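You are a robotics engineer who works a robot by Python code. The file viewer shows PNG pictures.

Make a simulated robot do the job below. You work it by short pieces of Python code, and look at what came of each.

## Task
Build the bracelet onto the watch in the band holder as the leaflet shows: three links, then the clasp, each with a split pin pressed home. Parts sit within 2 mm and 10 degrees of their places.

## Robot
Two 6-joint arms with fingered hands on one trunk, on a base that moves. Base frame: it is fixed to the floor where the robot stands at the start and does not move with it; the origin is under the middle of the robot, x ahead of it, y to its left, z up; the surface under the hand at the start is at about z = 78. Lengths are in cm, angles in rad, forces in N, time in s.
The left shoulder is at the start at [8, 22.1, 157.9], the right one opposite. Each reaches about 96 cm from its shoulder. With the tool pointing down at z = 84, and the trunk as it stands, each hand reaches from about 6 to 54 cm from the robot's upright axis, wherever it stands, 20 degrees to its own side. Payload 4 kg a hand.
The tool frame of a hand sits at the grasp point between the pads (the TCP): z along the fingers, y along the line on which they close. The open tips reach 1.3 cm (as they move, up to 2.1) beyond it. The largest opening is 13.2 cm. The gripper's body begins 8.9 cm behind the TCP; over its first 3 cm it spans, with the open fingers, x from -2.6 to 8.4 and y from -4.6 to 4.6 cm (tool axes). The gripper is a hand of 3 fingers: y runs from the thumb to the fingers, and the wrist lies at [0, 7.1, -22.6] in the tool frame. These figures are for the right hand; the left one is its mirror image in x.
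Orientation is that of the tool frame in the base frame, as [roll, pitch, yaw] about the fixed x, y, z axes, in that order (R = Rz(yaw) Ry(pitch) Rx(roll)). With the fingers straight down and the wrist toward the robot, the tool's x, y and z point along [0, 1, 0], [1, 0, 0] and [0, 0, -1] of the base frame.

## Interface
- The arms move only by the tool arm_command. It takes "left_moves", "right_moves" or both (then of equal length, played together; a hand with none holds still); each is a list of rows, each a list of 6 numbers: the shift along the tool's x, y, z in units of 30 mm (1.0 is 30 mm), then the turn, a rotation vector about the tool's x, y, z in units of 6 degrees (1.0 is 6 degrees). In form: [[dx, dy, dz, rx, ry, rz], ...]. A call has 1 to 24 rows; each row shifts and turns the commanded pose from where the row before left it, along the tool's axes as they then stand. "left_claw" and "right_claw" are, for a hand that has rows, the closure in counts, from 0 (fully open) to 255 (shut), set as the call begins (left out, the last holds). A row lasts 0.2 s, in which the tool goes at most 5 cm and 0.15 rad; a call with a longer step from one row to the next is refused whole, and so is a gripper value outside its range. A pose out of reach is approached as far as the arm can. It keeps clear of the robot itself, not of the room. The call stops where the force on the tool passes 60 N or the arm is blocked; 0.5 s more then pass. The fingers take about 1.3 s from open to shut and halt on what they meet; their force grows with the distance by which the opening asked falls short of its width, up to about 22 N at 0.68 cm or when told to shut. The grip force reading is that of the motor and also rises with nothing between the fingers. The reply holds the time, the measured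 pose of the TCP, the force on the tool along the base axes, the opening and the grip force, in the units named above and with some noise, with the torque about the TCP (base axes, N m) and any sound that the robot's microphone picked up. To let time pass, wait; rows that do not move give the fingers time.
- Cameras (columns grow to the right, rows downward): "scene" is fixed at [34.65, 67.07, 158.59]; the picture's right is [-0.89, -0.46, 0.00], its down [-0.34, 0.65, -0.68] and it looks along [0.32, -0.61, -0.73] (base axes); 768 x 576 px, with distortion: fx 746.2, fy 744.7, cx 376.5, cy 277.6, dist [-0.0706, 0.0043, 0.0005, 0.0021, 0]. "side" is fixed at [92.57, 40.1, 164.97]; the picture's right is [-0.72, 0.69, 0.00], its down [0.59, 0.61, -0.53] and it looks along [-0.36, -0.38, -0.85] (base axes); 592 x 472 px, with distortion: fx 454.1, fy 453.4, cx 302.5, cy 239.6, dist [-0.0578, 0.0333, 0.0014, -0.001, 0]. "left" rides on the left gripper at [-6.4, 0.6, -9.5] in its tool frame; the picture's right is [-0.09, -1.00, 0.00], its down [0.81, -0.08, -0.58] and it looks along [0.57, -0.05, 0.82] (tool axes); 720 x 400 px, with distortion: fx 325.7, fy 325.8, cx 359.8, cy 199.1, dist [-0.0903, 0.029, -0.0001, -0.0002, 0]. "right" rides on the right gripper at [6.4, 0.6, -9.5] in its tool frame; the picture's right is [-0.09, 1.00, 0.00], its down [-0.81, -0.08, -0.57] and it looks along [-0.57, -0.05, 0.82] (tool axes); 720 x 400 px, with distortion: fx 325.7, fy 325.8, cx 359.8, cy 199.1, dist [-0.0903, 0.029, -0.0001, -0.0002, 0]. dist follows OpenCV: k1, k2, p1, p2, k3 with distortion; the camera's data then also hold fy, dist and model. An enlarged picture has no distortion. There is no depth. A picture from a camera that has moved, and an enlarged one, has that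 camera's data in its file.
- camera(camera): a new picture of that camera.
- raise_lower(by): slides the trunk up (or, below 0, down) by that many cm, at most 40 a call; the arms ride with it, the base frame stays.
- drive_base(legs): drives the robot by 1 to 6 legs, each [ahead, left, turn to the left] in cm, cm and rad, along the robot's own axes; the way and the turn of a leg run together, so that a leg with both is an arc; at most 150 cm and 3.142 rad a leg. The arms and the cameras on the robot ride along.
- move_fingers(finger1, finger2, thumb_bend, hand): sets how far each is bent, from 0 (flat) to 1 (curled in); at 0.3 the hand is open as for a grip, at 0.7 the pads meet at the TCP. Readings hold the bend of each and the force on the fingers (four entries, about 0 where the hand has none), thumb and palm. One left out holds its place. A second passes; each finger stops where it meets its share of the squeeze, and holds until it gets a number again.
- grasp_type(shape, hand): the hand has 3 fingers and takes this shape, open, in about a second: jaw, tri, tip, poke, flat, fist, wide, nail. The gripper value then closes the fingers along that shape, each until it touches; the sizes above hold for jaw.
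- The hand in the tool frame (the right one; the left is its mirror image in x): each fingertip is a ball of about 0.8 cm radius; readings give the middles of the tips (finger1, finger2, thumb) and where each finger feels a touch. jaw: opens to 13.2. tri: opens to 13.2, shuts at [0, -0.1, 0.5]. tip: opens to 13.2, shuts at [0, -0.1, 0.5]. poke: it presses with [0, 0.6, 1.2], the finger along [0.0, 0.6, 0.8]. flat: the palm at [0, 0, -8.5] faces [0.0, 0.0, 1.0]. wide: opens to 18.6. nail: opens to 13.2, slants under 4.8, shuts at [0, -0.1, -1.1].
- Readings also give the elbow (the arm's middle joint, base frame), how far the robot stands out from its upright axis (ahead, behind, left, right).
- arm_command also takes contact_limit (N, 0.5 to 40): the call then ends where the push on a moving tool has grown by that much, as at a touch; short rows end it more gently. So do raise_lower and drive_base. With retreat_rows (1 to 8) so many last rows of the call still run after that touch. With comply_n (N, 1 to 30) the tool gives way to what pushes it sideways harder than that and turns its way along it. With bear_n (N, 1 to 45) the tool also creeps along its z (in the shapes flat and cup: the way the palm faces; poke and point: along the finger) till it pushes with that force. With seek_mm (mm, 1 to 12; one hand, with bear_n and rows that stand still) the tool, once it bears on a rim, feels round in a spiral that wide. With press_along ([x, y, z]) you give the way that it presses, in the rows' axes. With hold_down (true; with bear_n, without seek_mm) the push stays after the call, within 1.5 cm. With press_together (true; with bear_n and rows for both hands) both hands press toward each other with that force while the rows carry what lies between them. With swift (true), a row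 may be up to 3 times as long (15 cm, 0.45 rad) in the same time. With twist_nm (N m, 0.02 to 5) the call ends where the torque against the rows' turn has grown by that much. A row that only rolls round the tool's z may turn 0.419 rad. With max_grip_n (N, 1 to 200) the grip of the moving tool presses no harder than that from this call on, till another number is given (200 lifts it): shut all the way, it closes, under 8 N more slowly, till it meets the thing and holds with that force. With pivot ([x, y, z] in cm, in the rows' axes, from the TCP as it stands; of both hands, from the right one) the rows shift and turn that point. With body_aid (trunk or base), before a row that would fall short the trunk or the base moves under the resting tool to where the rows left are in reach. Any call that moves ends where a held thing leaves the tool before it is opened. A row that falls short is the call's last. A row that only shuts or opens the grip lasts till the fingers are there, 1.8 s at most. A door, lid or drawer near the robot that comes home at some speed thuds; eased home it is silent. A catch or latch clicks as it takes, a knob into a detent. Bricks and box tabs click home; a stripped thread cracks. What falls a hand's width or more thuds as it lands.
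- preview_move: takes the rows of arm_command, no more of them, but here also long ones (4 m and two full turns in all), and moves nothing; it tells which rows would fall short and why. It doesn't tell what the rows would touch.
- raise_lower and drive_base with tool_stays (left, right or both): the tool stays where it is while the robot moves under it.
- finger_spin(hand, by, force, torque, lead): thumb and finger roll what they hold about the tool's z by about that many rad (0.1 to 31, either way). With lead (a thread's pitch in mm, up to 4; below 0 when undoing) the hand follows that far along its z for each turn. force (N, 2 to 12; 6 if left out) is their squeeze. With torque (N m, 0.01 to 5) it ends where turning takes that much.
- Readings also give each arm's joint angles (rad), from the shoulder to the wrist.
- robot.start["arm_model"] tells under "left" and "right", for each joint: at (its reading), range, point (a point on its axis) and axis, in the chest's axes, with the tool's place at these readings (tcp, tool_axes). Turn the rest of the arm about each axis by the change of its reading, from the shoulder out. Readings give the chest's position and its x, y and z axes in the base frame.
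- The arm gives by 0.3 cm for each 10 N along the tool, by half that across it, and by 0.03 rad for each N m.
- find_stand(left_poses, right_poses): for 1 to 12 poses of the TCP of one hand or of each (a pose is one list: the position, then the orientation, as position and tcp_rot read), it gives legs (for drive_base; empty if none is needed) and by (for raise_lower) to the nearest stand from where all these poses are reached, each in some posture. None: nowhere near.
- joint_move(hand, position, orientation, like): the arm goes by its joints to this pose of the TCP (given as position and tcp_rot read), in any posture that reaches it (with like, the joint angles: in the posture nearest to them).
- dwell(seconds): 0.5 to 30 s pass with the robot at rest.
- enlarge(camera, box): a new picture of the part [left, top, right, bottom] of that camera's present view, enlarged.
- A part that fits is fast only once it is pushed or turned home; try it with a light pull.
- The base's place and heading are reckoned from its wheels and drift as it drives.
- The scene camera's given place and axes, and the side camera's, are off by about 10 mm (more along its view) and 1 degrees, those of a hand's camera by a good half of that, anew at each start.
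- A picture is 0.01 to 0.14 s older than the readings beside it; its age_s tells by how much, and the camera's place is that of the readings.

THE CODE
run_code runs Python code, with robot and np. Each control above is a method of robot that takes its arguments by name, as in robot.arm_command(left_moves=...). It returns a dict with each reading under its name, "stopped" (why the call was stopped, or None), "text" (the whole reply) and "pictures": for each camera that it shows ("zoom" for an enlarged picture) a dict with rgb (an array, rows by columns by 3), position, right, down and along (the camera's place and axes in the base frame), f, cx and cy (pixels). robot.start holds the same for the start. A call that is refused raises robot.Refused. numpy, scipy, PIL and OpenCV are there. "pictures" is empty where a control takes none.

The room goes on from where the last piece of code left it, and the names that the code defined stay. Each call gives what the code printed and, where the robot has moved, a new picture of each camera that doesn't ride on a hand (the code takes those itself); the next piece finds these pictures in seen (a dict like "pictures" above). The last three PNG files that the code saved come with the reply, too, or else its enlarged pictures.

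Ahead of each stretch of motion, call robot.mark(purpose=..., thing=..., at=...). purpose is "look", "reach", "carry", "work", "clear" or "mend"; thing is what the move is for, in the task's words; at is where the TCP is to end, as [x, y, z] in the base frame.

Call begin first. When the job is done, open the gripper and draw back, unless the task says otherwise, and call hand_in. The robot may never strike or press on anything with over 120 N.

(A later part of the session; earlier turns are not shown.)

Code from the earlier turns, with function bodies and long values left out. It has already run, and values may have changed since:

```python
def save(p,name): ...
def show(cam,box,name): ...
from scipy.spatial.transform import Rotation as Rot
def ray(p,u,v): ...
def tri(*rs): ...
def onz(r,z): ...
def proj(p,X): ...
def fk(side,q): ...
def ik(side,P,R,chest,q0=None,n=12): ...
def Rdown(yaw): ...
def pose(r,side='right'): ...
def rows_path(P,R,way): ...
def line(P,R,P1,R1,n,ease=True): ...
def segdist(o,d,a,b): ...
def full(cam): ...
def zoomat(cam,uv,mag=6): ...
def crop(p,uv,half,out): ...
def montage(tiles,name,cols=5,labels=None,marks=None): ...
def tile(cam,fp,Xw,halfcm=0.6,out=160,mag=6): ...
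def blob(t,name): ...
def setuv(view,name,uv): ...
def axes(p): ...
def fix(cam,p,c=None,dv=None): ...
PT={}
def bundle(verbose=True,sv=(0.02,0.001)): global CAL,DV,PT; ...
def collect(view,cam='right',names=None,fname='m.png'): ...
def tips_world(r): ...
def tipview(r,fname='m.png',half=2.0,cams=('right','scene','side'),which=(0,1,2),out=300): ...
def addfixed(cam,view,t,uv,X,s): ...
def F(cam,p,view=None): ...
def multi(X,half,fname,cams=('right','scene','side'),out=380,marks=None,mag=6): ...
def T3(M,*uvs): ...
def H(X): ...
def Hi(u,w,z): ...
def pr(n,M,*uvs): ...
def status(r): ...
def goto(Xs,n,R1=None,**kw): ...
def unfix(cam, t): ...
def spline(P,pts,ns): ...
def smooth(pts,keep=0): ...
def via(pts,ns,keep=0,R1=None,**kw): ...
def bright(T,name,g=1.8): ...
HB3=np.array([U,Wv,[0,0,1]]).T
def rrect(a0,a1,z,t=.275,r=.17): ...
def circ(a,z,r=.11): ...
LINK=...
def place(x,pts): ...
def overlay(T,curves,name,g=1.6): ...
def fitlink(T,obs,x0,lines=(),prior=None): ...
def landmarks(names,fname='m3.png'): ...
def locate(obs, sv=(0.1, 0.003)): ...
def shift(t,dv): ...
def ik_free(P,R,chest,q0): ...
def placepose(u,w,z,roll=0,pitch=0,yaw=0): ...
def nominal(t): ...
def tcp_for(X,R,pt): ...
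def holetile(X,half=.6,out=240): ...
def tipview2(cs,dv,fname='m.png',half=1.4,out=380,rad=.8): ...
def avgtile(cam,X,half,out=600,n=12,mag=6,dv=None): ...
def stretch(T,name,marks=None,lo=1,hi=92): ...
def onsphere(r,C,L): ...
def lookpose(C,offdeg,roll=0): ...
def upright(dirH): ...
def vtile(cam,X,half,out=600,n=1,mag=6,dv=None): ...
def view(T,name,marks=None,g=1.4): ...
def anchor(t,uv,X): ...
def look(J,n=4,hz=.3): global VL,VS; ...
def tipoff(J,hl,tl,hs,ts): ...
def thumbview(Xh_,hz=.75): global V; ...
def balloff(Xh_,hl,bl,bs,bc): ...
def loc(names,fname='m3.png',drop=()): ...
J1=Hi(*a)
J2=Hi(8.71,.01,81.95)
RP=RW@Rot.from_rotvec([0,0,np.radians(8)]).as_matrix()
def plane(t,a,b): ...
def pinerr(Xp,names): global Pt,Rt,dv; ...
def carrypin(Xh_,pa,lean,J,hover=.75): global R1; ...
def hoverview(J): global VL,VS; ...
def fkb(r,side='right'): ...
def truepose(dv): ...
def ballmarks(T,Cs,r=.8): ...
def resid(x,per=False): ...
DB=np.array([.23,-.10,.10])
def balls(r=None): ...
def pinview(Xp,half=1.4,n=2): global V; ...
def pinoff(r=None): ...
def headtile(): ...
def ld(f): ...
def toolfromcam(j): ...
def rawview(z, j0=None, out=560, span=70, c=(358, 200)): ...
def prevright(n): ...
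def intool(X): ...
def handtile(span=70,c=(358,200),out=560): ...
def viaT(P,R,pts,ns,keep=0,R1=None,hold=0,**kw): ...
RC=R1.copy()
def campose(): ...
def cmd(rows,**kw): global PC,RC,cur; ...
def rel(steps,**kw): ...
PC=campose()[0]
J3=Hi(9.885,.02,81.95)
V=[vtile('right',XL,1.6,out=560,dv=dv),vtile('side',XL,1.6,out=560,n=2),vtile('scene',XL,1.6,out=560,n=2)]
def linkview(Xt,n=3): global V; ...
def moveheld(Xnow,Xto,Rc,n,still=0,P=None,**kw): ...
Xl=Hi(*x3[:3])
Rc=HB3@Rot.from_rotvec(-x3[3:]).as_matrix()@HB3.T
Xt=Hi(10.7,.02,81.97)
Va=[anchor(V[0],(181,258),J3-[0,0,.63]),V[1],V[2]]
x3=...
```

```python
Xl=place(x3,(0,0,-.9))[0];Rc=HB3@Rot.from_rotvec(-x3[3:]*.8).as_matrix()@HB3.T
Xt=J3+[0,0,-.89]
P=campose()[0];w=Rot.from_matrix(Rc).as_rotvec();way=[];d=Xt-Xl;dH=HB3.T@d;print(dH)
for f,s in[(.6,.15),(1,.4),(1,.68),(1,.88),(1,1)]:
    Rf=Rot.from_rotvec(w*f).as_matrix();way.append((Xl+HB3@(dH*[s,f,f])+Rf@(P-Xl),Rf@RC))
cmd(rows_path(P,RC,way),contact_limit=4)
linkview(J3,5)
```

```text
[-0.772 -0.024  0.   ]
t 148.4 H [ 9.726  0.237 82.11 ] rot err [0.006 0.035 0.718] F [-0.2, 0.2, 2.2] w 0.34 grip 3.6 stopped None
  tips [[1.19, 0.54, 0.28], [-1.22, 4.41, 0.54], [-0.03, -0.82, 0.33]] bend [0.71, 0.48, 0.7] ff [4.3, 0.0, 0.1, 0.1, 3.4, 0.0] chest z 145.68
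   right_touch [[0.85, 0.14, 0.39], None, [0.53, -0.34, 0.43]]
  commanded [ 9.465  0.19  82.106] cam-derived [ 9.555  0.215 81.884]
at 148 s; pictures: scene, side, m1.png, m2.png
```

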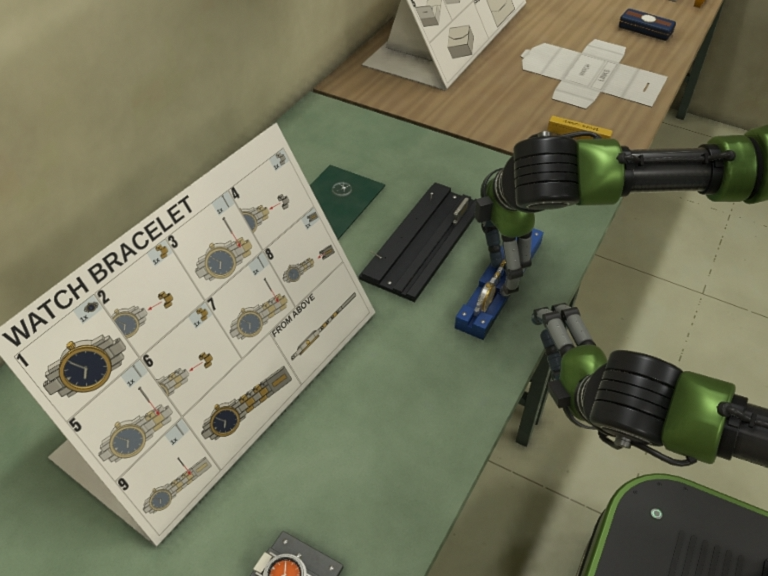

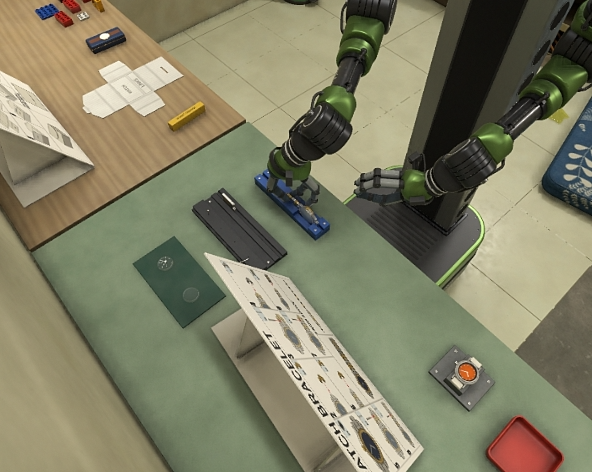

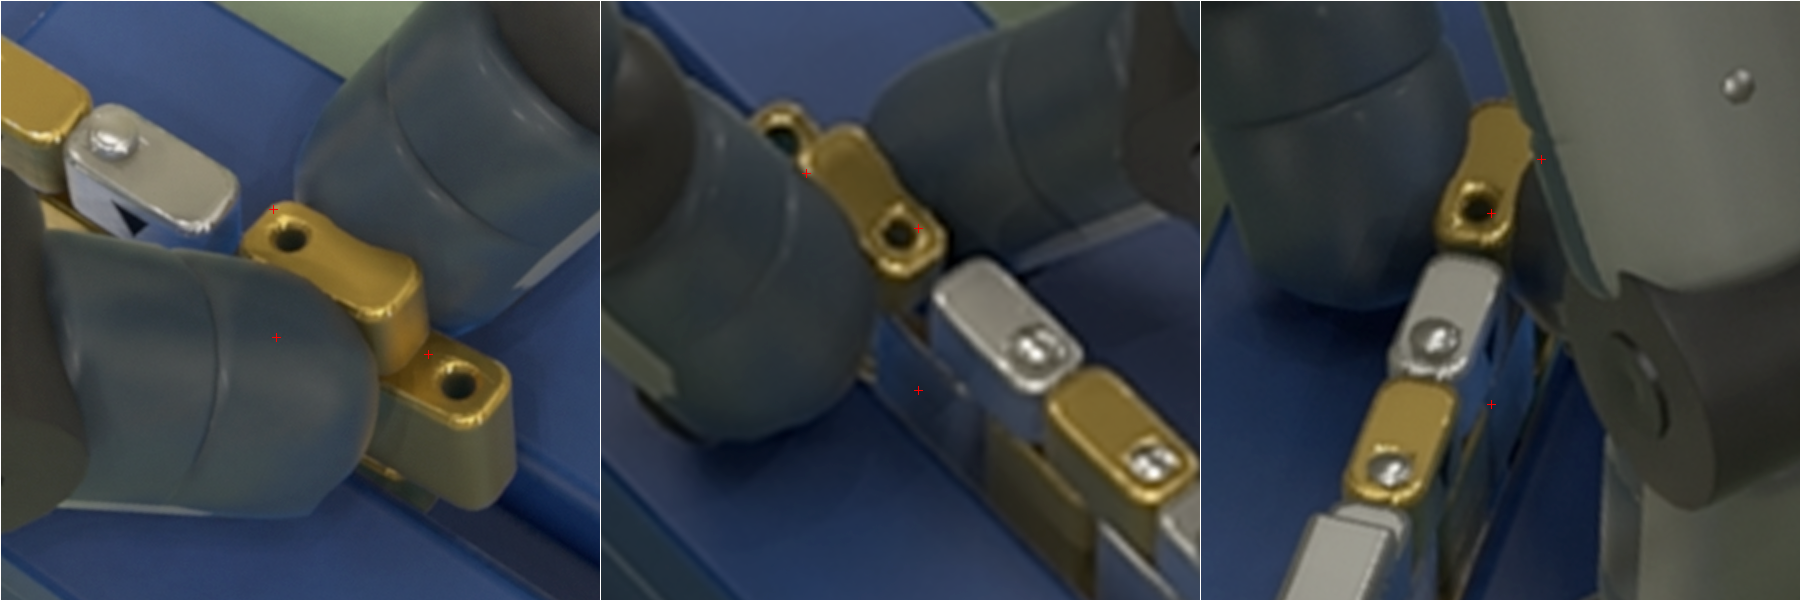

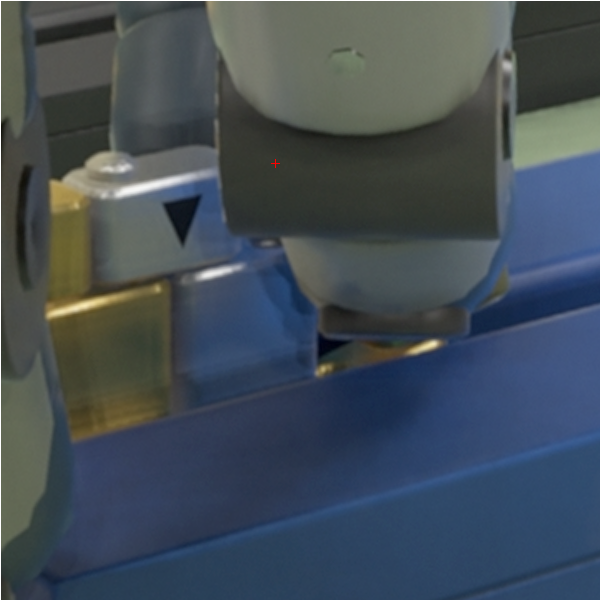

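```python
Va=[anchor(V[0],(113,137),J2+[0,0,.07]),V[1],V[2]]
x3=fitlink(Va,[(0,(0,0,0),(289,237),2),(0,(1.2,0,-.63),(459,384),2),(1,(0,0,0),(298,234),2),(1,(1.2,0,-.63),(183,136),2),(2,(0,0,0),(276,207),2)],np.array([9.95,0,81.97,0,-.2,0]))
for p in[(0,0,-1.8),(-.3,0,-1.8),(-.3,0,-2.4),(.85,0,-2.4),(-.3,0,-.6),(-.3,0,0),(.38,0,-.28)]: print(p,H(place(x3,p)[0]))
print(LINK if not hasattr(LINK,'__call__') else '')
```

```text
pos [10.004  0.135 81.861] rot deg (about u,w,z) [-4385.199 -1203.308  1279.875] res [ 0.9  0.5 -2.3 -1.5 -2.   0.1 -0.6 -0.2  1.9  0.5]
(0, 0, -1.8) [10.449 -0.99  80.529]
(-0.3, 0, -1.8) [10.161 -1.066 80.497]
(-0.3, 0, -2.4) [10.309 -1.442 80.053]
(0.85, 0, -2.4) [11.415 -1.149 80.175]
(-0.3, 0, -0.6) [ 9.864 -0.316 81.385]
(-0.3, 0, 0) [ 9.716  0.059 81.829]
(0.38, 0, -0.28) [10.438  0.057 81.694]
[array([[ 0.85 ,  0.105,  0.   ],
       [ 0.827,  0.19 ,  0.   ],
       [ 0.765,  0.252,  0.   ],
       [ 0.68 ,  0.275,  0.   ],
       [-0.13 ,  0.275,  0.   ],
       [-0.215,  0.252,  0.   ],
       [-0.277,  0.19 ,  0.   ],
       [-0.3  ,  0.105,  0.   ],
       [-0.3  , -0.105,  0.   ],
       [-0.277, -0.19 ,  0.   ],
       [-0.215, -0.252,  0.   ],
       [-0.13 , -0.275,  0.   ],
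       [ 0.68 , -0.275,  0.   ],
       [ 0.765, -0.252,  0.   ],
       [ 0.827, -0.19 ,  0.   ],
       [ 0.85 , -0.105,  0.   ],
       [ 0.85 ,  0.105,  0.   ]]), array([[ 0.85 ,  0.105, -0.62 ],
       [ 0.827,  0.19 , -0.62 ],
       [ 0.765,  0.252, -0.62 ],
       [ 0.68 ,  0.275, -0.62 ],
       [-0.13 ,  0.275, -0.62 ],
       [-0.215,  0.252, -0.62 ],
       [-0.277,  0.19 , -0.62 ],
       [-0.3  ,  0.105, -0.62 ],
       [-0.3  , -0.105, -0.62 ],
       [-0.277, -0.19 , -0.62 ],
       [-0.215, -0.252, -0.62 ],
       [-0.13 , -0.275, -0.62 ],
       [ 0.68 , -0.275, -0.62 ],
       [ 0.765, -0.252, -0.62 ],
       [ 0.827, -0.19 , -0.62 ],
       [ 0.85 , -0.105, -0.62 ],
       [ 0.85 ,  0.105, -0.62 ]]), array([[ 1.55 ,  0.105, -0.65 ],
       [ 1.527,  0.19 , -0.65 ],
       [ 1.465,  0.252, -0.65 ],
       [ 1.38 ,  0.275, -0.65 ],
       [ 0.57 ,  0.275, -0.65 ],
       [ 0.485,  0.252, -0.65 ],
       [ 0.423,  0.19 , -0.65 ],
       [ 0.4  ,  0.105, -0.65 ],
       [ 0.4  , -0.105, -0.65 ],
       [ 0.423, -0.19 , -0.65 ],
       [ 0.485, -0.252, -0.65 ],
       [ 0.57 , -0.275, -0.65 ],
       [ 1.38 , -0.275, -0.65 ],
       [ 1.465, -0.252, -0.65 ],
       [ 1.527, -0.19 , -0.65 ],
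       [ 1.55 , -0.105, -0.65 ],
       [ 1.55 ,  0.105, -0.65 ]]), array([[ 1.55 ,  0.105, -1.75 ],
       [ 1.527,  0.19 , -1.75 ],
       [ 1.465,  0.252, -1.75 ],
       [ 1.38 ,  0.275, -1.75 ],
       [ 0.57 ,  0.275, -1.75 ],
       [ 0.485,  0.252, -1.75 ],
       [ 0.423,  0.19 , -1.75 ],
       [ 0.4  ,  0.105, -1.75 ],
       [ 0.4  , -0.105, -1.75 ],
       [ 0.423, -0.19 , -1.75 ],
       [ 0.485, -0.252, -1.75 ],
       [ 0.57 , -0.275, -1.75 ],
       [ 1.38 , -0.275, -1.75 ],
       [ 1.465, -0.252, -1.75 ],
       [ 1.527, -0.19 , -1.75 ],
       [ 1.55 , -0.105, -1.75 ],
       [ 1.55 ,  0.105, -1.75 ]]), array([[ 0.85 ,  0.105, -1.78 ],
       [ 0.827,  0.19 , -1.78 ],
       [ 0.765,  0.252, -1.78 ],
       [ 0.68 ,  0.275, -1.78 ],
       [-0.13 ,  0.275, -1.78 ],
       [-0.215,  0.252, -1.78 ],
       [-0.277,  0.19 , -1.78 ],
       [-0.3  ,  0.105, -1.78 ],
       [-0.3  , -0.105, -1.78 ],
       [-0.277, -0.19 , -1.78 ],
       [-0.215, -0.252, -1.78 ],
       [-0.13 , -0.275, -1.78 ],
       [ 0.68 , -0.275, -1.78 ],
       [ 0.765, -0.252, -1.78 ],
       [ 0.827, -0.19 , -1.78 ],
       [ 0.85 , -0.105, -1.78 ],
       [ 0.85 ,  0.105, -1.78 ]]), array([[ 0.85 ,  0.105, -2.4  ],
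       [ 0.827,  0.19 , -2.4  ],
       [ 0.765,  0.252, -2.4  ],
       [ 0.68 ,  0.275, -2.4  ],
       [-0.13 ,  0.275, -2.4  ],
       [-0.215,  0.252, -2.4  ],
       [-0.277,  0.19 , -2.4  ],
       [-0.3  ,  0.105, -2.4  ],
       [-0.3  , -0.105, -2.4  ],
       [-0.277, -0.19 , -2.4  ],
       [-0.215, -0.252, -2.4  ],
       [-0.13 , -0.275, -2.4  ],
       [ 0.68 , -0.275, -2.4  ],
       [ 0.765, -0.252, -2.4  ],
       [ 0.827, -0.19 , -2.4  ],
       [ 0.85 , -0.105, -2.4  ],
       [ 0.85 ,  0.105, -2.4  ]]), array([[ 0.11 ,  0.   ,  0.   ],
       [ 0.095,  0.055,  0.   ],
       [ 0.055,  0.095,  0.   ],
       [ 0.   ,  0.11 ,  0.   ],
       [-0.055,  0.095,  0.   ],
       [-0.095,  0.055,  0.   ],
       [-0.11 ,  0.   ,  0.   ],
       [-0.095, -0.055,  0.   ],
       [-0.055, -0.095,  0.   ],
       [-0.   , -0.11 ,  0.   ],
       [ 0.055, -0.095,  0.   ],
       [ 0.095, -0.055,  0.   ],
       [ 0.11 , -0.   ,  0.   ]]), array([[ 1.36 ,  0.   , -0.65 ],
       [ 1.345,  0.055, -0.65 ],
       [ 1.305,  0.095, -0.65 ],
       [ 1.25 ,  0.11 , -0.65 ],
       [ 1.195,  0.095, -0.65 ],
       [ 1.155,  0.055, -0.65 ],
       [ 1.14 ,  0.   , -0.65 ],
       [ 1.155, -0.055, -0.65 ],
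       [ 1.195, -0.095, -0.65 ],
       [ 1.25 , -0.11 , -0.65 ],
       [ 1.305, -0.095, -0.65 ],
       [ 1.345, -0.055, -0.65 ],
       [ 1.36 , -0.   , -0.65 ]]), array([[ 0.11 ,  0.   , -1.78 ],
       [ 0.095,  0.055, -1.78 ],
       [ 0.055,  0.095, -1.78 ],
       [ 0.   ,  0.11 , -1.78 ],
       [-0.055,  0.095, -1.78 ],
       [-0.095,  0.055, -1.78 ],
       [-0.11 ,  0.   , -1.78 ],
       [-0.095, -0.055, -1.78 ],
       [-0.055, -0.095, -1.78 ],
       [-0.   , -0.11 , -1.78 ],
       [ 0.055, -0.095, -1.78 ],
       [ 0.095, -0.055, -1.78 ],
       [ 0.11 , -0.   , -1.78 ]])]
at 148 s; pictures: none, as the robot has not moved
```

```python
x3=fitlink(Va,[(0,(0,0,0),(289,237),2),(0,(1.2,0,-.63),(459,384),2),(1,(0,0,0),(298,234),2),(1,(1.2,0,-.63),(183,136),2),(2,(0,0,0),(276,207),2)],np.array([9.95,0,81.97,0,-.2,0]),prior=np.array([1,1,1,.03,1,1]))
for p in[(0,0,-1.8),(-.3,0,-1.8),(-.3,0,-2.4),(.85,0,-2.4),(-.3,0,-.6),(-.3,0,0),(.38,0,-.28)]: print(p,H(place(x3,p)[0]))
VL=anchor(V[3],(109,162),J2+[0,0,.07])
overlay(Va+[VL],[place(x3,c) for c in LINK]+[place([8.71,.01,81.95,0,0,0],c) for c in LINK[2:4]],'m1.png',1.4)
```

```text
pos [10.004  0.135 81.861] rot deg (about u,w,z) [ -0.001 -13.238  -4.024] res [ 0.9  0.5 -2.3 -1.5 -2.   0.1 -0.6 -0.2  1.9  0.5  0.1  0.1 -0.1 -0.  -0.  -0.1]
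(0, 0, -1.8) [10.416  0.121 80.109]
(-0.3, 0, -1.8) [10.124  0.142 80.04 ]
(-0.3, 0, -2.4) [10.262  0.137 79.456]
(0.85, 0, -2.4) [11.378  0.057 79.719]
(-0.3, 0, -0.6) [ 9.85   0.151 81.208]
(-0.3, 0, 0) [ 9.713  0.156 81.792]
(0.38, 0, -0.28) [10.437  0.107 81.675]
at 148 s; pictures: none, as the robot has not moved
```

```python
def rigid(xn,xt,fs,ss,piv=(.38,0,-.28),**kw):
    # carry the held part from pose xn to pose xt; fs: share of the turn and of w,z per row; ss: share of u per row
    A=place(xn,piv)[0];Bq=place(xt,piv)[0];dH=HB3.T@(Bq-A)
    w=HB3@(Rot.from_rotvec(xt[3:])*Rot.from_rotvec(xn[3:]).inv()).as_rotvec();P=campose()[0];way=[]
    for f,s,g in zip(fs,ss,kw.pop('gs',fs)):
        Rf=Rot.from_rotvec(w*f).as_matrix();way.append((A+HB3@(dH*[s,g,g])+Rf@(P-A),Rf@RC))
    print('pivot shift',dH,'turn',np.degrees(HB3.T@w));rows=rows_path(P,RC,way)
    if kw.pop('dry',False): print(robot.preview_move(right_moves=rows)['text']);return
    return cmd(rows,**kw)
xn=x3.copy();xn[5]=np.radians(-3);xt=np.array([9.93,.03,0,0,0,0]);xt[2]=place(xn,(.38,0,-.28))[0][2]+.28+.04
args=(xn,xt,[.1,.3,.55,.8,.95,1],[0,0,.2,.5,.85,1])
rigid(*args,gs=[.6,1,1,1,1,1],dry=True)
rigid(*args,gs=[.6,1,1,1,1,1],contact_limit=5)
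linkview(J3,5)
```

```text
pivot shift [-0.127 -0.084  0.04 ] turn [ 0.001 13.238  3.   ]
every row is in reach
right fingertips at the last pose, as now bent (base frame): [[50.6, -7.5, 81.7], [49.2, -3.2, 82.4], [52.4, -7.5, 81.6]]
pivot shift [-0.127 -0.084  0.04 ] turn [ 0.001 13.238  3.   ]
t 150.2 H [ 9.607  0.201 82.13 ] rot err [-0.076 -0.188  0.664] F [-1.5, -0.6, -0.3] w 0.34 grip 4.6 stopped None
  tips [[1.19, 0.54, 0.28], [-1.22, 4.41, 0.54], [0.0, -0.9, 0.28]] bend [0.72, 0.48, 0.69] ff [5.1, 0.0, 0.0, 0.1, 4.3, 0.0] chest z 145.68
   right_touch [[0.81, 0.11, 0.38], None, [0.4, -0.27, 0.35]]
  commanded [ 9.405  0.061 82.343] cam-derived [ 9.542  0.018 82.076]
at 150 s; pictures: scene, side, m1.png, m2.png
```

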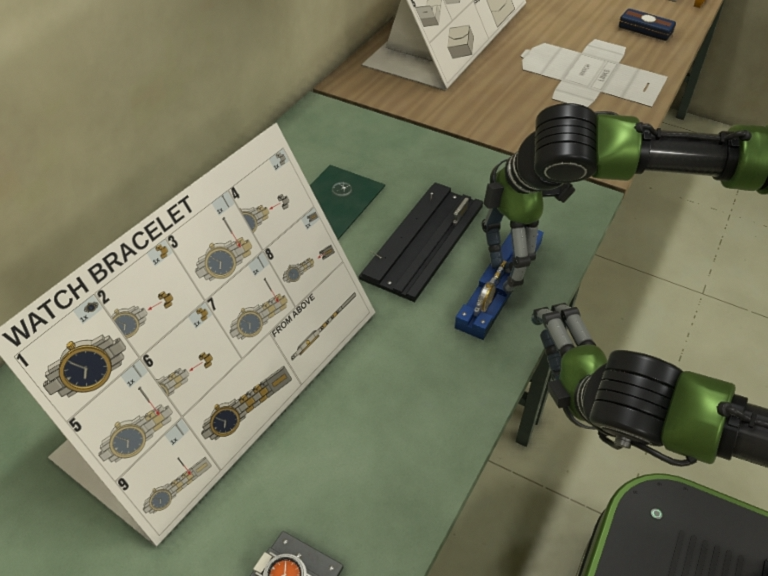

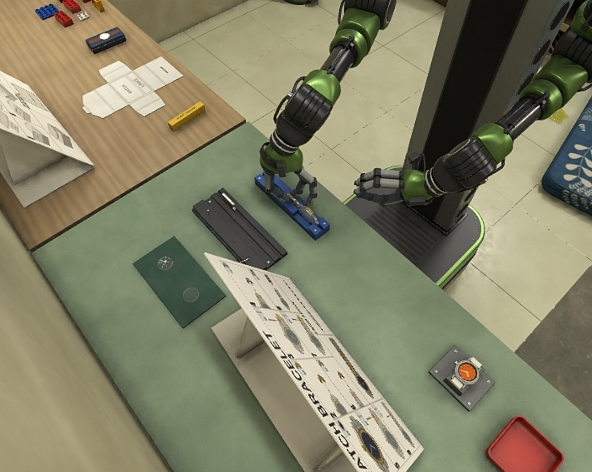

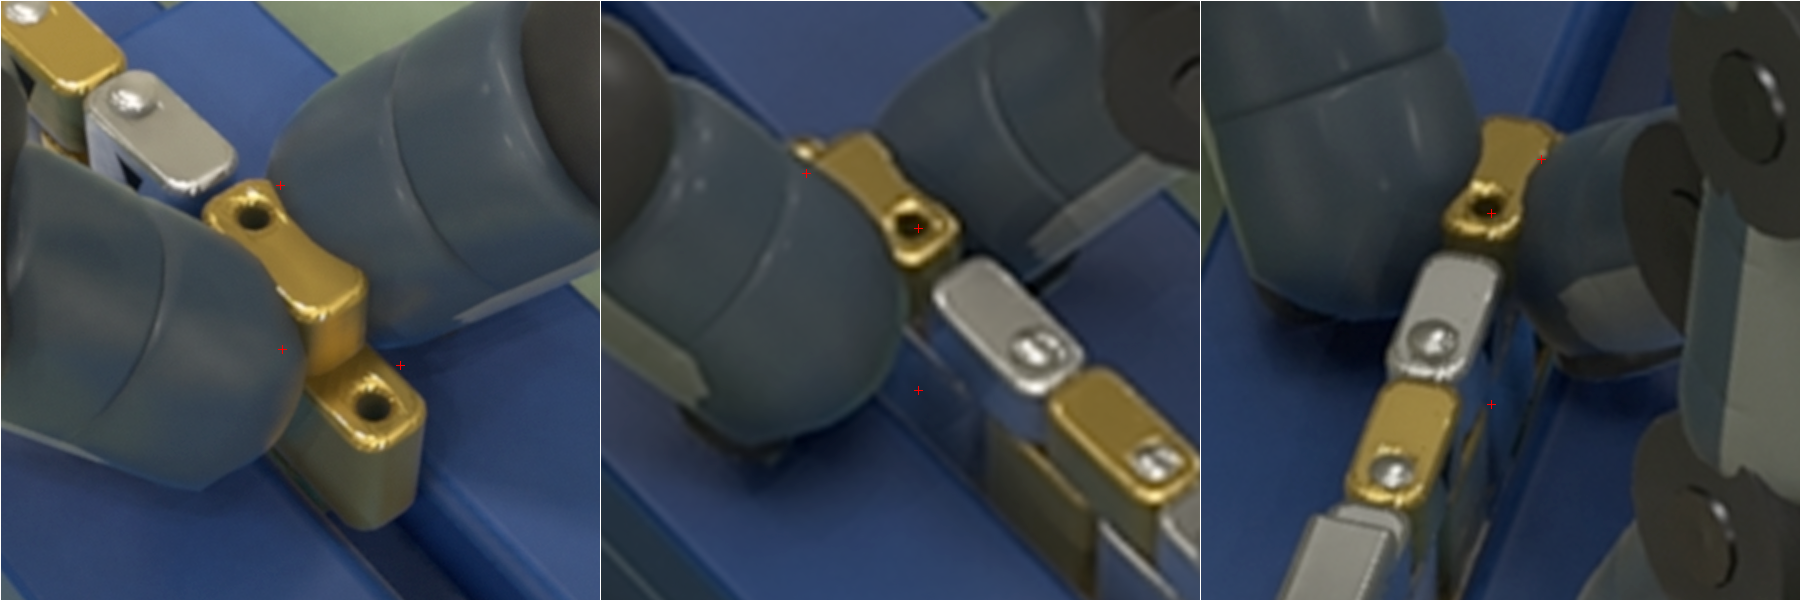

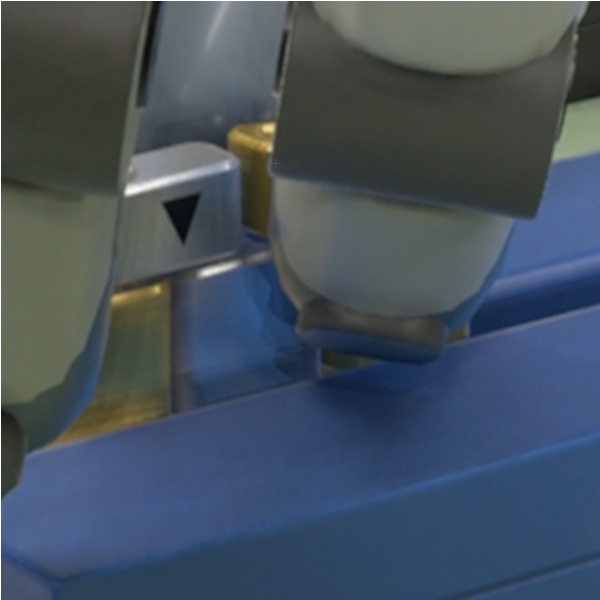

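```python
Va=[anchor(V[0],(131,98),J2+[0,0,.07]),V[1],V[2]];print(proj(Va[0],J1),proj(V[1],J2),proj(V[2],J2))
x3=fitlink(Va,[(0,(0,0,0),(253,214),2),(0,(1.2,0,-.63),(374,404),2),(1,(0,0,0),(310,224),2),(2,(0,0,0),(286,205),2),(1,(.75,0,0),(252,150),6)],np.array([9.95,0,81.97,0,-.05,0]),prior=np.array([1,1,1,.03,1,1]))
for p in[(0,0,-.6),(0,0,-1.8)]: print(p,H(place(x3,p)[0]))
overlay(Va,[place(x3,c) for c in LINK]+[place([8.71,.01,81.95,0,0,0],c) for c in LINK[2:4]],'m2.png',1.4)
```

```text
[21.567  5.25 ] [431.837 339.254] [243.847 335.544]
pos [ 9.957  0.056 81.947] rot deg (about u,w,z) [ 0.598 -2.394 -3.264] res [ 1.2  1.1 -1.6 -2.1 -1.1  0.3  1.7  0.4 -1.6 -0.3  0.   0.1 -0.   0.3  0.  -0.1]
(0, 0, -0.6) [ 9.983  0.062 81.348]
(0, 0, -1.8) [10.033  0.073 80.149]
at 150 s; pictures: m2.png
```

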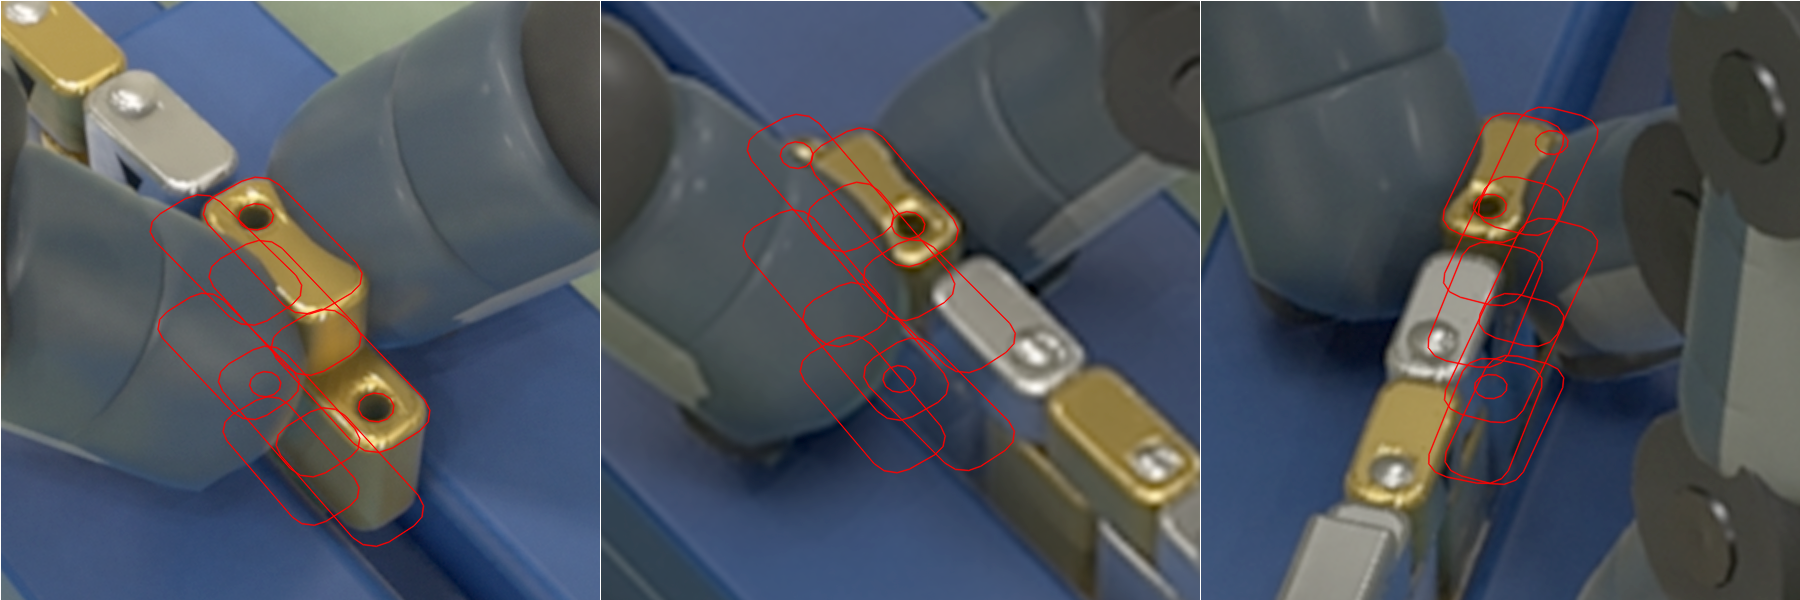

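```python
X2,e=tri(ray(V[1],435,348),ray(V[2],235,341));X1,e1=tri(ray(V[1],555,462),ray(V[2],190,472));print('J2 head',H(X2),'J1 head',H(X1),e,e1)
Va=[anchor(V[0],(131,98),X2),V[1],V[2]];print(proj(Va[0],X1))
x3=fitlink(Va,[(0,(0,0,0),(253,214),2),(0,(1.2,0,-.63),(374,404),2),(1,(0,0,0),(310,224),2),(2,(0,0,0),(286,205),2),(1,(1.47,-.15,-.66),(204,141),4)],np.array([9.95,0,81.97,0,.05,0]),prior=np.array([1,1,1,.03,1,1]))
for p in[(0,0,-.6),(0,0,-1.8),(0,0,-2.4)]: print(p,H(place(x3,p)[0]))
overlay(Va,[place(x3,c) for c in LINK],'m2.png',1.4)
```

```text
J2 head [ 8.631  0.047 81.966] J1 head [ 7.435  0.004 81.932] [np.float64(0.0008618162611952801), np.float64(0.0008618162611892386)] [np.float64(0.0048997363217529784), np.float64(0.0048997363217490155)]
[23.859  5.61 ]
pos [ 9.94   0.059 81.967] rot deg (about u,w,z) [ 0.562  1.763 -1.961] res [ 1.5  1.1 -2.1 -1.7 -0.5  0.4  1.1  0.2 -1.8 -0.4 -0.   0.1 -0.   0.3 -0.  -0. ]
(0, 0, -0.6) [ 9.922  0.065 81.368]
(0, 0, -1.8) [ 9.885  0.078 80.168]
(0, 0, -2.4) [ 9.867  0.084 79.569]
at 150 s; pictures: m2.png
```

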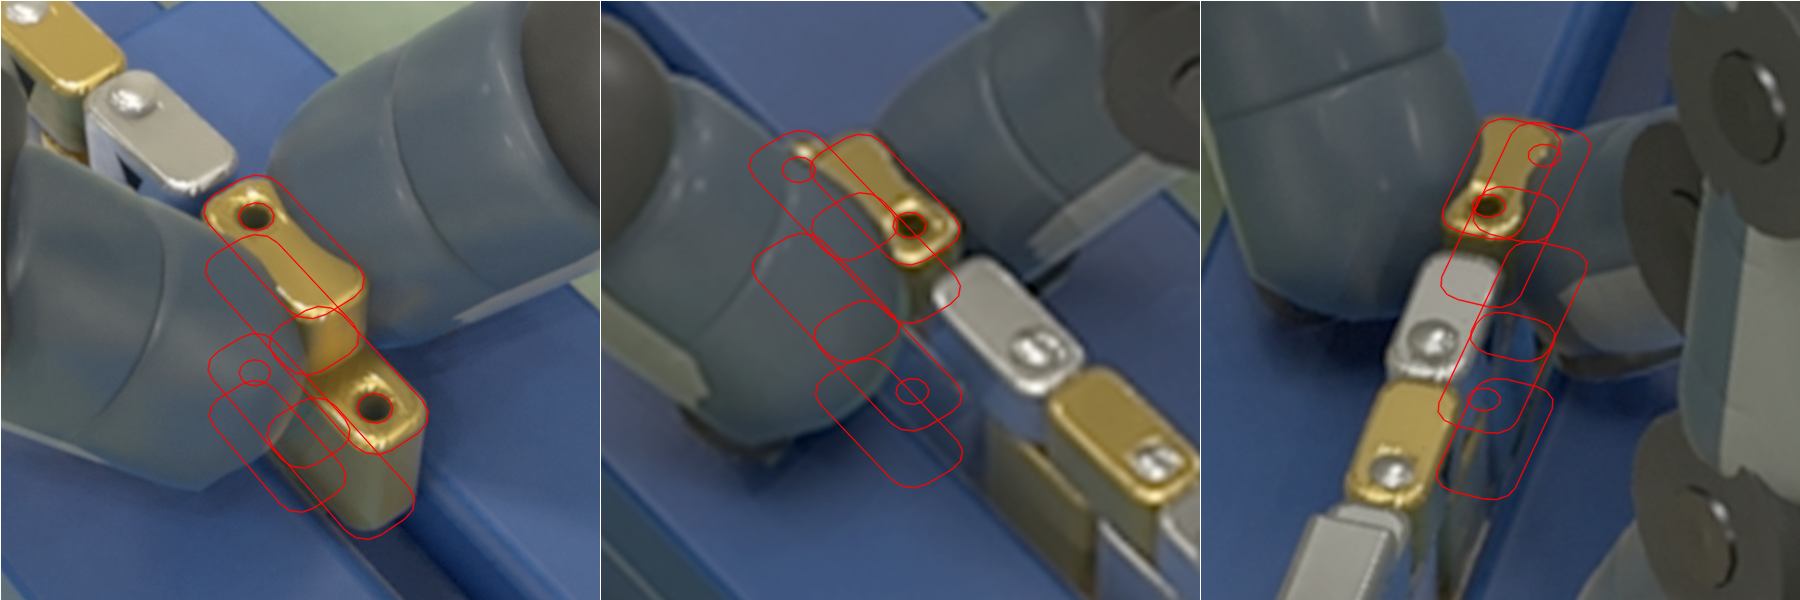

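```python
J2=X2.copy();J2[2]=81.95;J1=X1.copy()
xt=np.array([9.82,.055,81.95,0,0,np.radians(-1)]);xn=x3.copy()
rigid(xn,xt,[.5,1],[.5,1],contact_limit=5)
J3=Hi(9.82,.055,81.95);linkview(J3,5)
```

```text
pivot shift [-0.111 -0.001 -0.006] turn [-0.578 -1.758  0.961]
t 151.1 H [ 9.51   0.127 82.09 ] rot err [-0.077 -0.157  0.65 ] F [0.6, -1.3, -0.3] w 0.27 grip 5.4 stopped None
  tips [[1.18, 0.68, 0.35], [-1.22, 4.41, 0.54], [-0.06, -0.7, 0.38]] bend [0.71, 0.48, 0.7] ff [5.0, 0.0, 0.0, 0.1, 5.7, 0.1] chest z 145.68
   right_touch [[0.85, 0.24, 0.36], None, [0.42, -0.19, 0.39]]
  commanded [ 9.282  0.051 82.314] cam-derived [ 9.385  0.083 82.277]
at 153 s; pictures: scene, side, m1.png, m2.png
```

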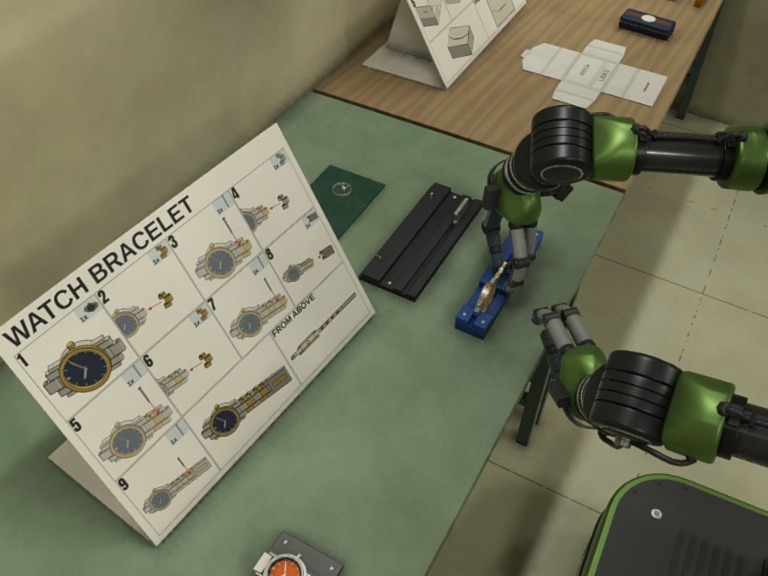

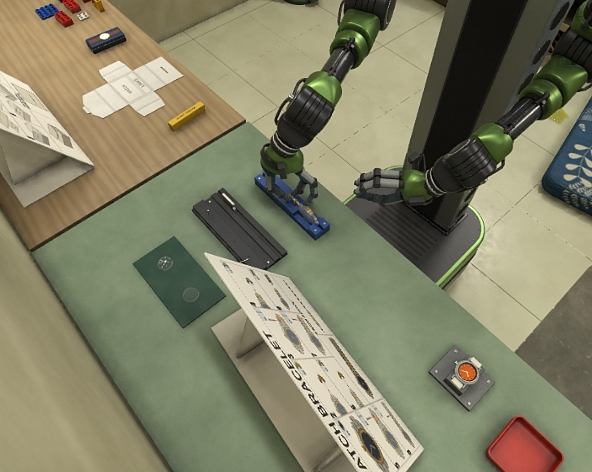

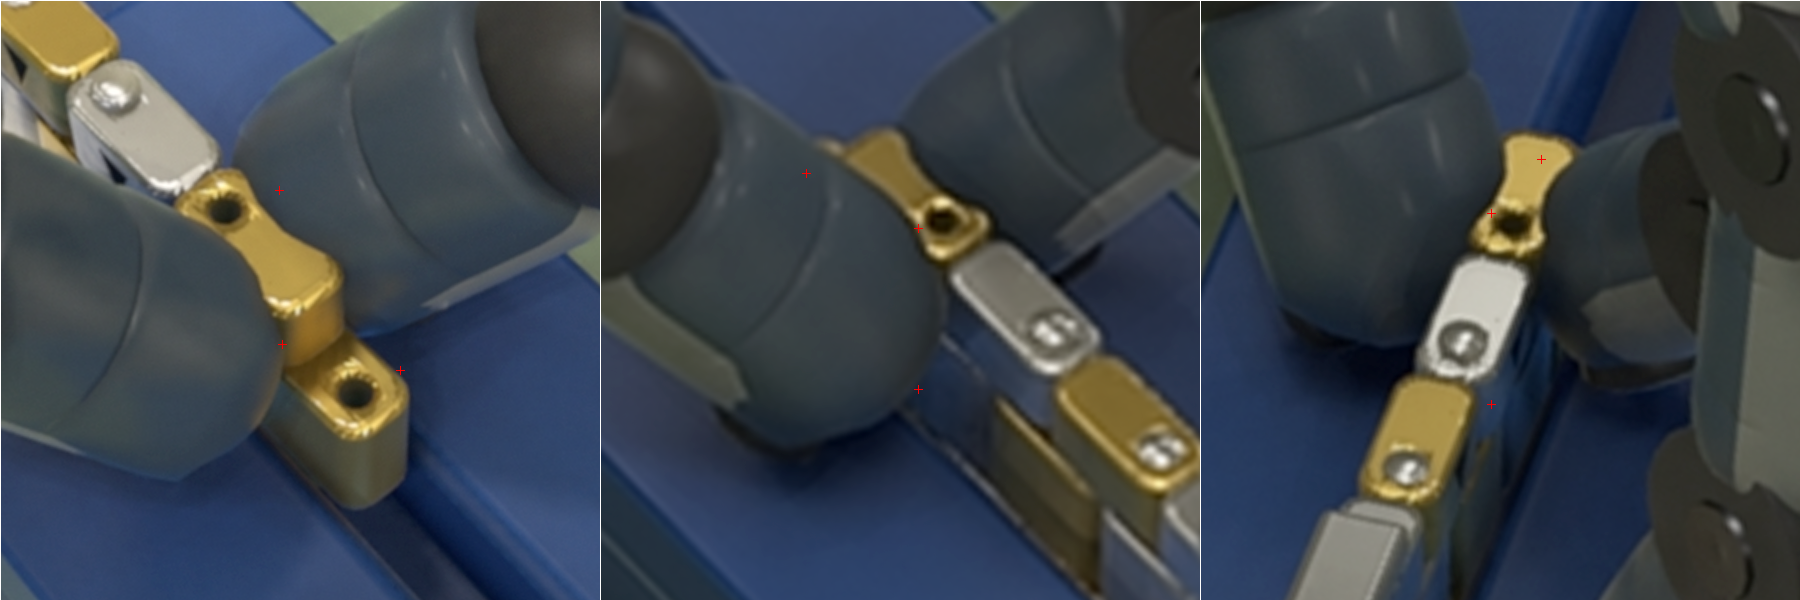

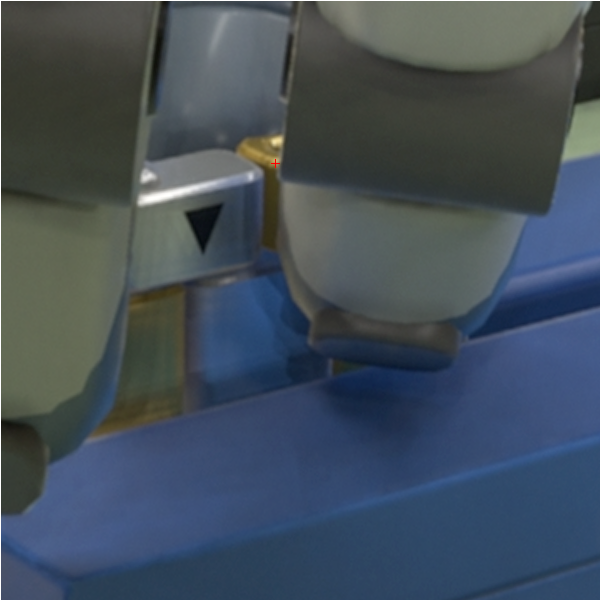

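```python
X2,e=tri(ray(V[1],452,331),ray(V[2],261,341));X3,e3=tri(ray(V[1],340,220),ray(V[2],311,223));X1,e1=tri(ray(V[1],561,451),ray(V[2],205,468));print(H(X1),H(X2),H(X3),np.linalg.norm((X3-X2)[:2]),np.linalg.norm((X1-X2)[:2]))
```

```text
[ 7.416 -0.048 81.941] [ 8.598 -0.087 81.982] [ 9.78  -0.093 81.952] 1.1824625554482073 1.182059497761318
at 153 s; pictures: none, as the robot has not moved
```

```python
robot.mark(purpose='clear',thing='third link (gold)',at=[float(v) for v in PC+[0,0,3.5]])
cur=robot.move_fingers(hand='right',finger1=.688,thumb_bend=.683);status(cur)
rel([(0,0,.4),(0,0,1.3),(0,0,1.8)])
V=[vtile('left',J3+[0,0,-.4],1.8,out=560),vtile('side',J3+[0,0,-.4],1.8,out=560,n=4),vtile('scene',J3+[0,0,-.4],1.8,out=560,n=3)]
view(V,'m1.png',[J2,J3],1.1)
```

```text
t 153.9 H [ 9.569  0.16  82.12 ] rot err [-0.077 -0.155  0.651] F [-0.5, -0.2, 1.5] w 1.07 grip 1.0 stopped None
  tips [[1.18, 1.1, 0.53], [-1.22, 4.41, 0.54], [-0.03, -1.22, 0.41]] bend [0.68, 0.48, 0.69] ff [0.0, 0.0, 0.0, 0.1, 1.5, 0.0] chest z 145.68
   left_mean force [-0.12, 0.4, 0.05]
   right_mean force [-0.11, 0.13, 0.5]
   right_touch [None, None, [0.43, -1.24, 1.48]]
t 155.0 H [ 9.351  0.1   85.62 ] rot err [-0.077 -0.155  0.651] F [-1.1, -0.5, -0.3] w 1.15 grip 0.0 stopped None
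  tips [[1.18, 1.1, 0.53], [-1.22, 4.41, 0.54], [0.0, -1.32, 0.43]] bend [0.68, 0.48, 0.68] ff [0.0, 0.0, 0.0, 0.0, 0.1, 0.1] chest z 145.68
  commanded [ 9.282  0.051 85.814] cam-derived [ 9.365  0.027 85.662]
at 155 s; pictures: scene, side, m1.png
```

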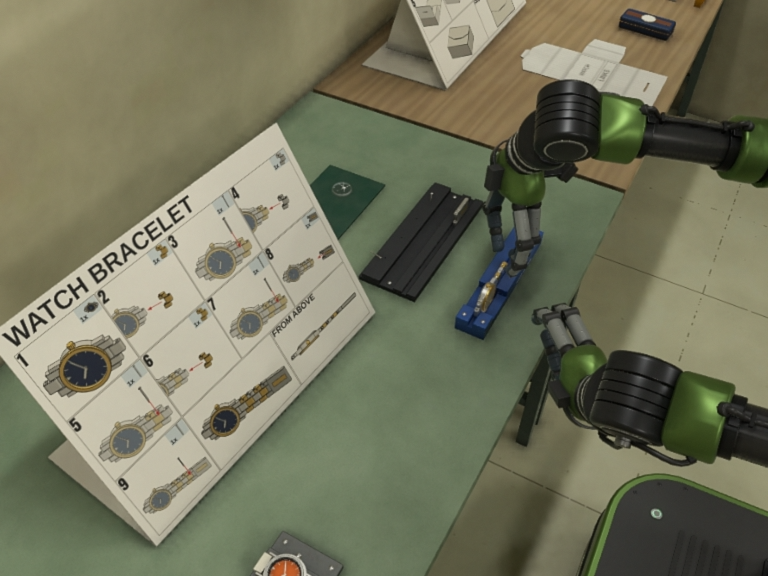

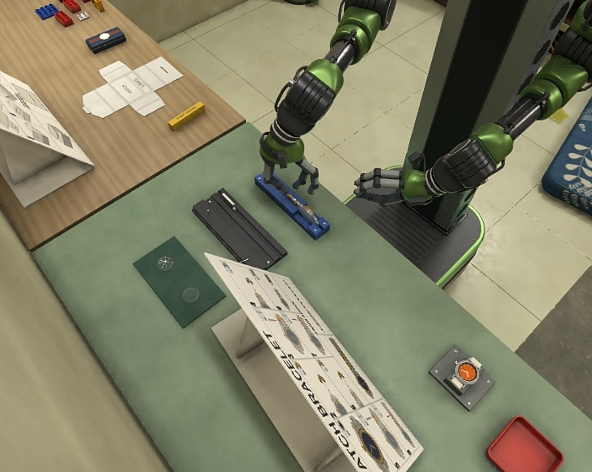

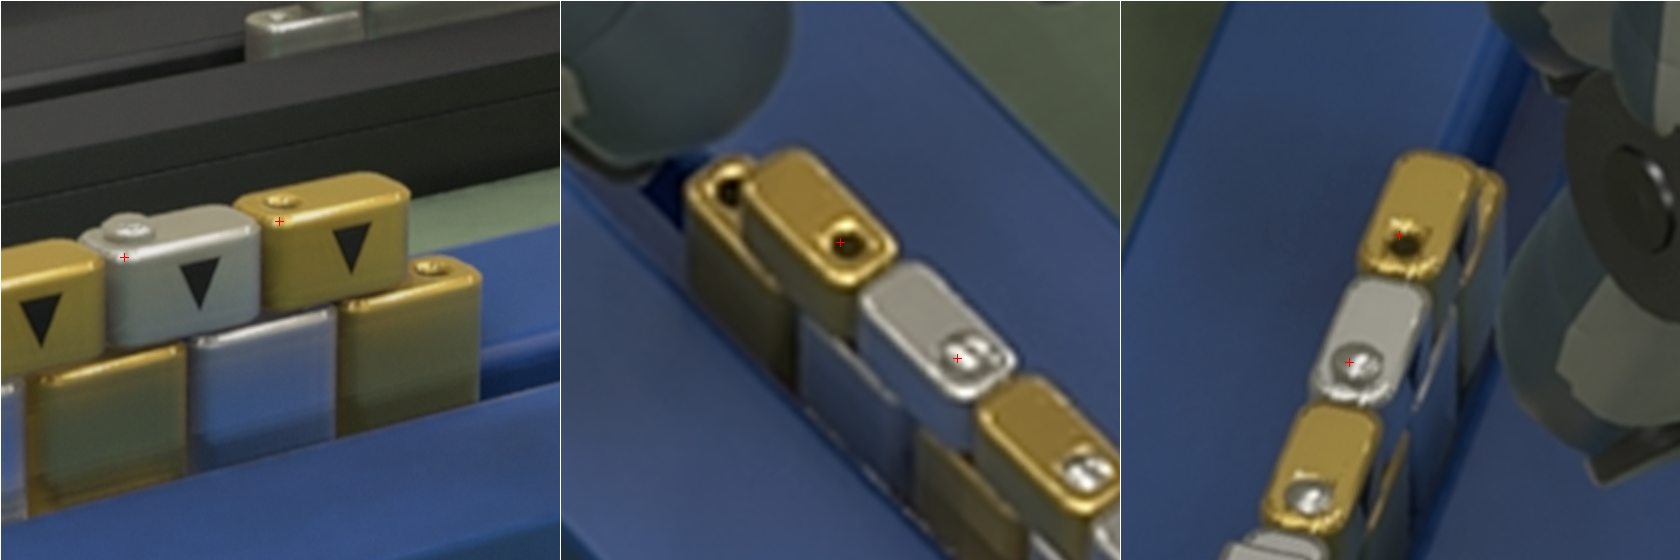

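```python
X2,e=tri(ray(V[1],405,354),ray(V[2],235,362));X3,e3=tri(ray(V[1],286,241),ray(V[2],284,242));X1,e1=tri(ray(V[1],526,470),ray(V[2],187,495));print(H(X1),H(X2),H(X3),np.linalg.norm((X3-X2)[:2]),np.linalg.norm((X1-X2)[:2]))
print('tongue',H(onz(ray(V[1],170,187),81.33)))
J3=X3.copy();J3[2]=81.95
Xp=PT['p4'];Xo=Hi(19.99,16.485,79.53);Xs=Xp+(Xo-Xp)*.25
MID=np.array([-.595,-.15,.33])
Pg=tcp_for(Xs,RP,MID+DB);hg=H(Pg);print(hg)
PC=campose()[0]+HB3@np.array([-.04,.1,0]);h=H(PC)
PINNAME='split pin for the third link'
robot.mark(purpose='reach',thing=PINNAME,at=[float(v) for v in Pg])
viaT(PC,RC,[Hi(h[0]+.5,h[1]+1.0,86.0),Hi(hg[0]-.8,hg[1]-1.4,85.2),Pg+[0,0,2.2]],[2,7,3],keep=0,R1=RP,hold=1,right_claw=222,max_grip_n=6)
dv=loc(['p4','hna','tn','hfa','tf']);print('true',H(truepose(dv)[0]))
V2=[vtile('right',Xs,1.4,out=560,mag=4,dv=dv),vtile('side',Xs,1.4,out=560,n=3),vtile('scene',Xs,1.4,out=560,n=2)]
view(V2,'m1.png',[Xo,Xp],1.7)
```

```text
[ 7.428 -0.025 81.956] [ 8.61   0.006 81.986] [ 9.803  0.017 81.935] 1.1930680209202815 1.1824603046953646
tongue [10.98   0.036 81.33 ]
[20.279 16.114 81.149]
t 157.9 H [20.464 16.042 83.11 ] rot err [-0.013 -0.003  0.14 ] F [-0.1, 0.3, -0.1] w 1.76 grip 0.0 stopped None
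  tips [[1.15, 1.73, 0.51], [-1.22, 1.79, 0.47], [-0.03, -1.78, 0.39]] bend [0.65, 0.65, 0.65] ff [0.1, 0.1, 0.0, 0.0, 0.1, 0.0] chest z 145.71
  commanded [20.279 16.114 83.349] cam-derived [20.391 16.017 83.106]
[('p4', array([87.927, 70.653])), ('hna', array([79.5, 79.5])), ('tn', array([91.557, 69.922])), ('hfa', array([113.342,  68.122])), ('tf', array([91.02 , 59.043]))]
dv (u,w,z) [-0.064  0.111 -0.122] rot [0.001 0.005 0.004] res [ 0.2 -1.   4.6 -2.3 -5.4  0.6 -0.6  1.4  1.1  1.4]
true [20.275 16.116 83.014]
at 158 s; pictures: scene, side, m3.png, m1.png
```

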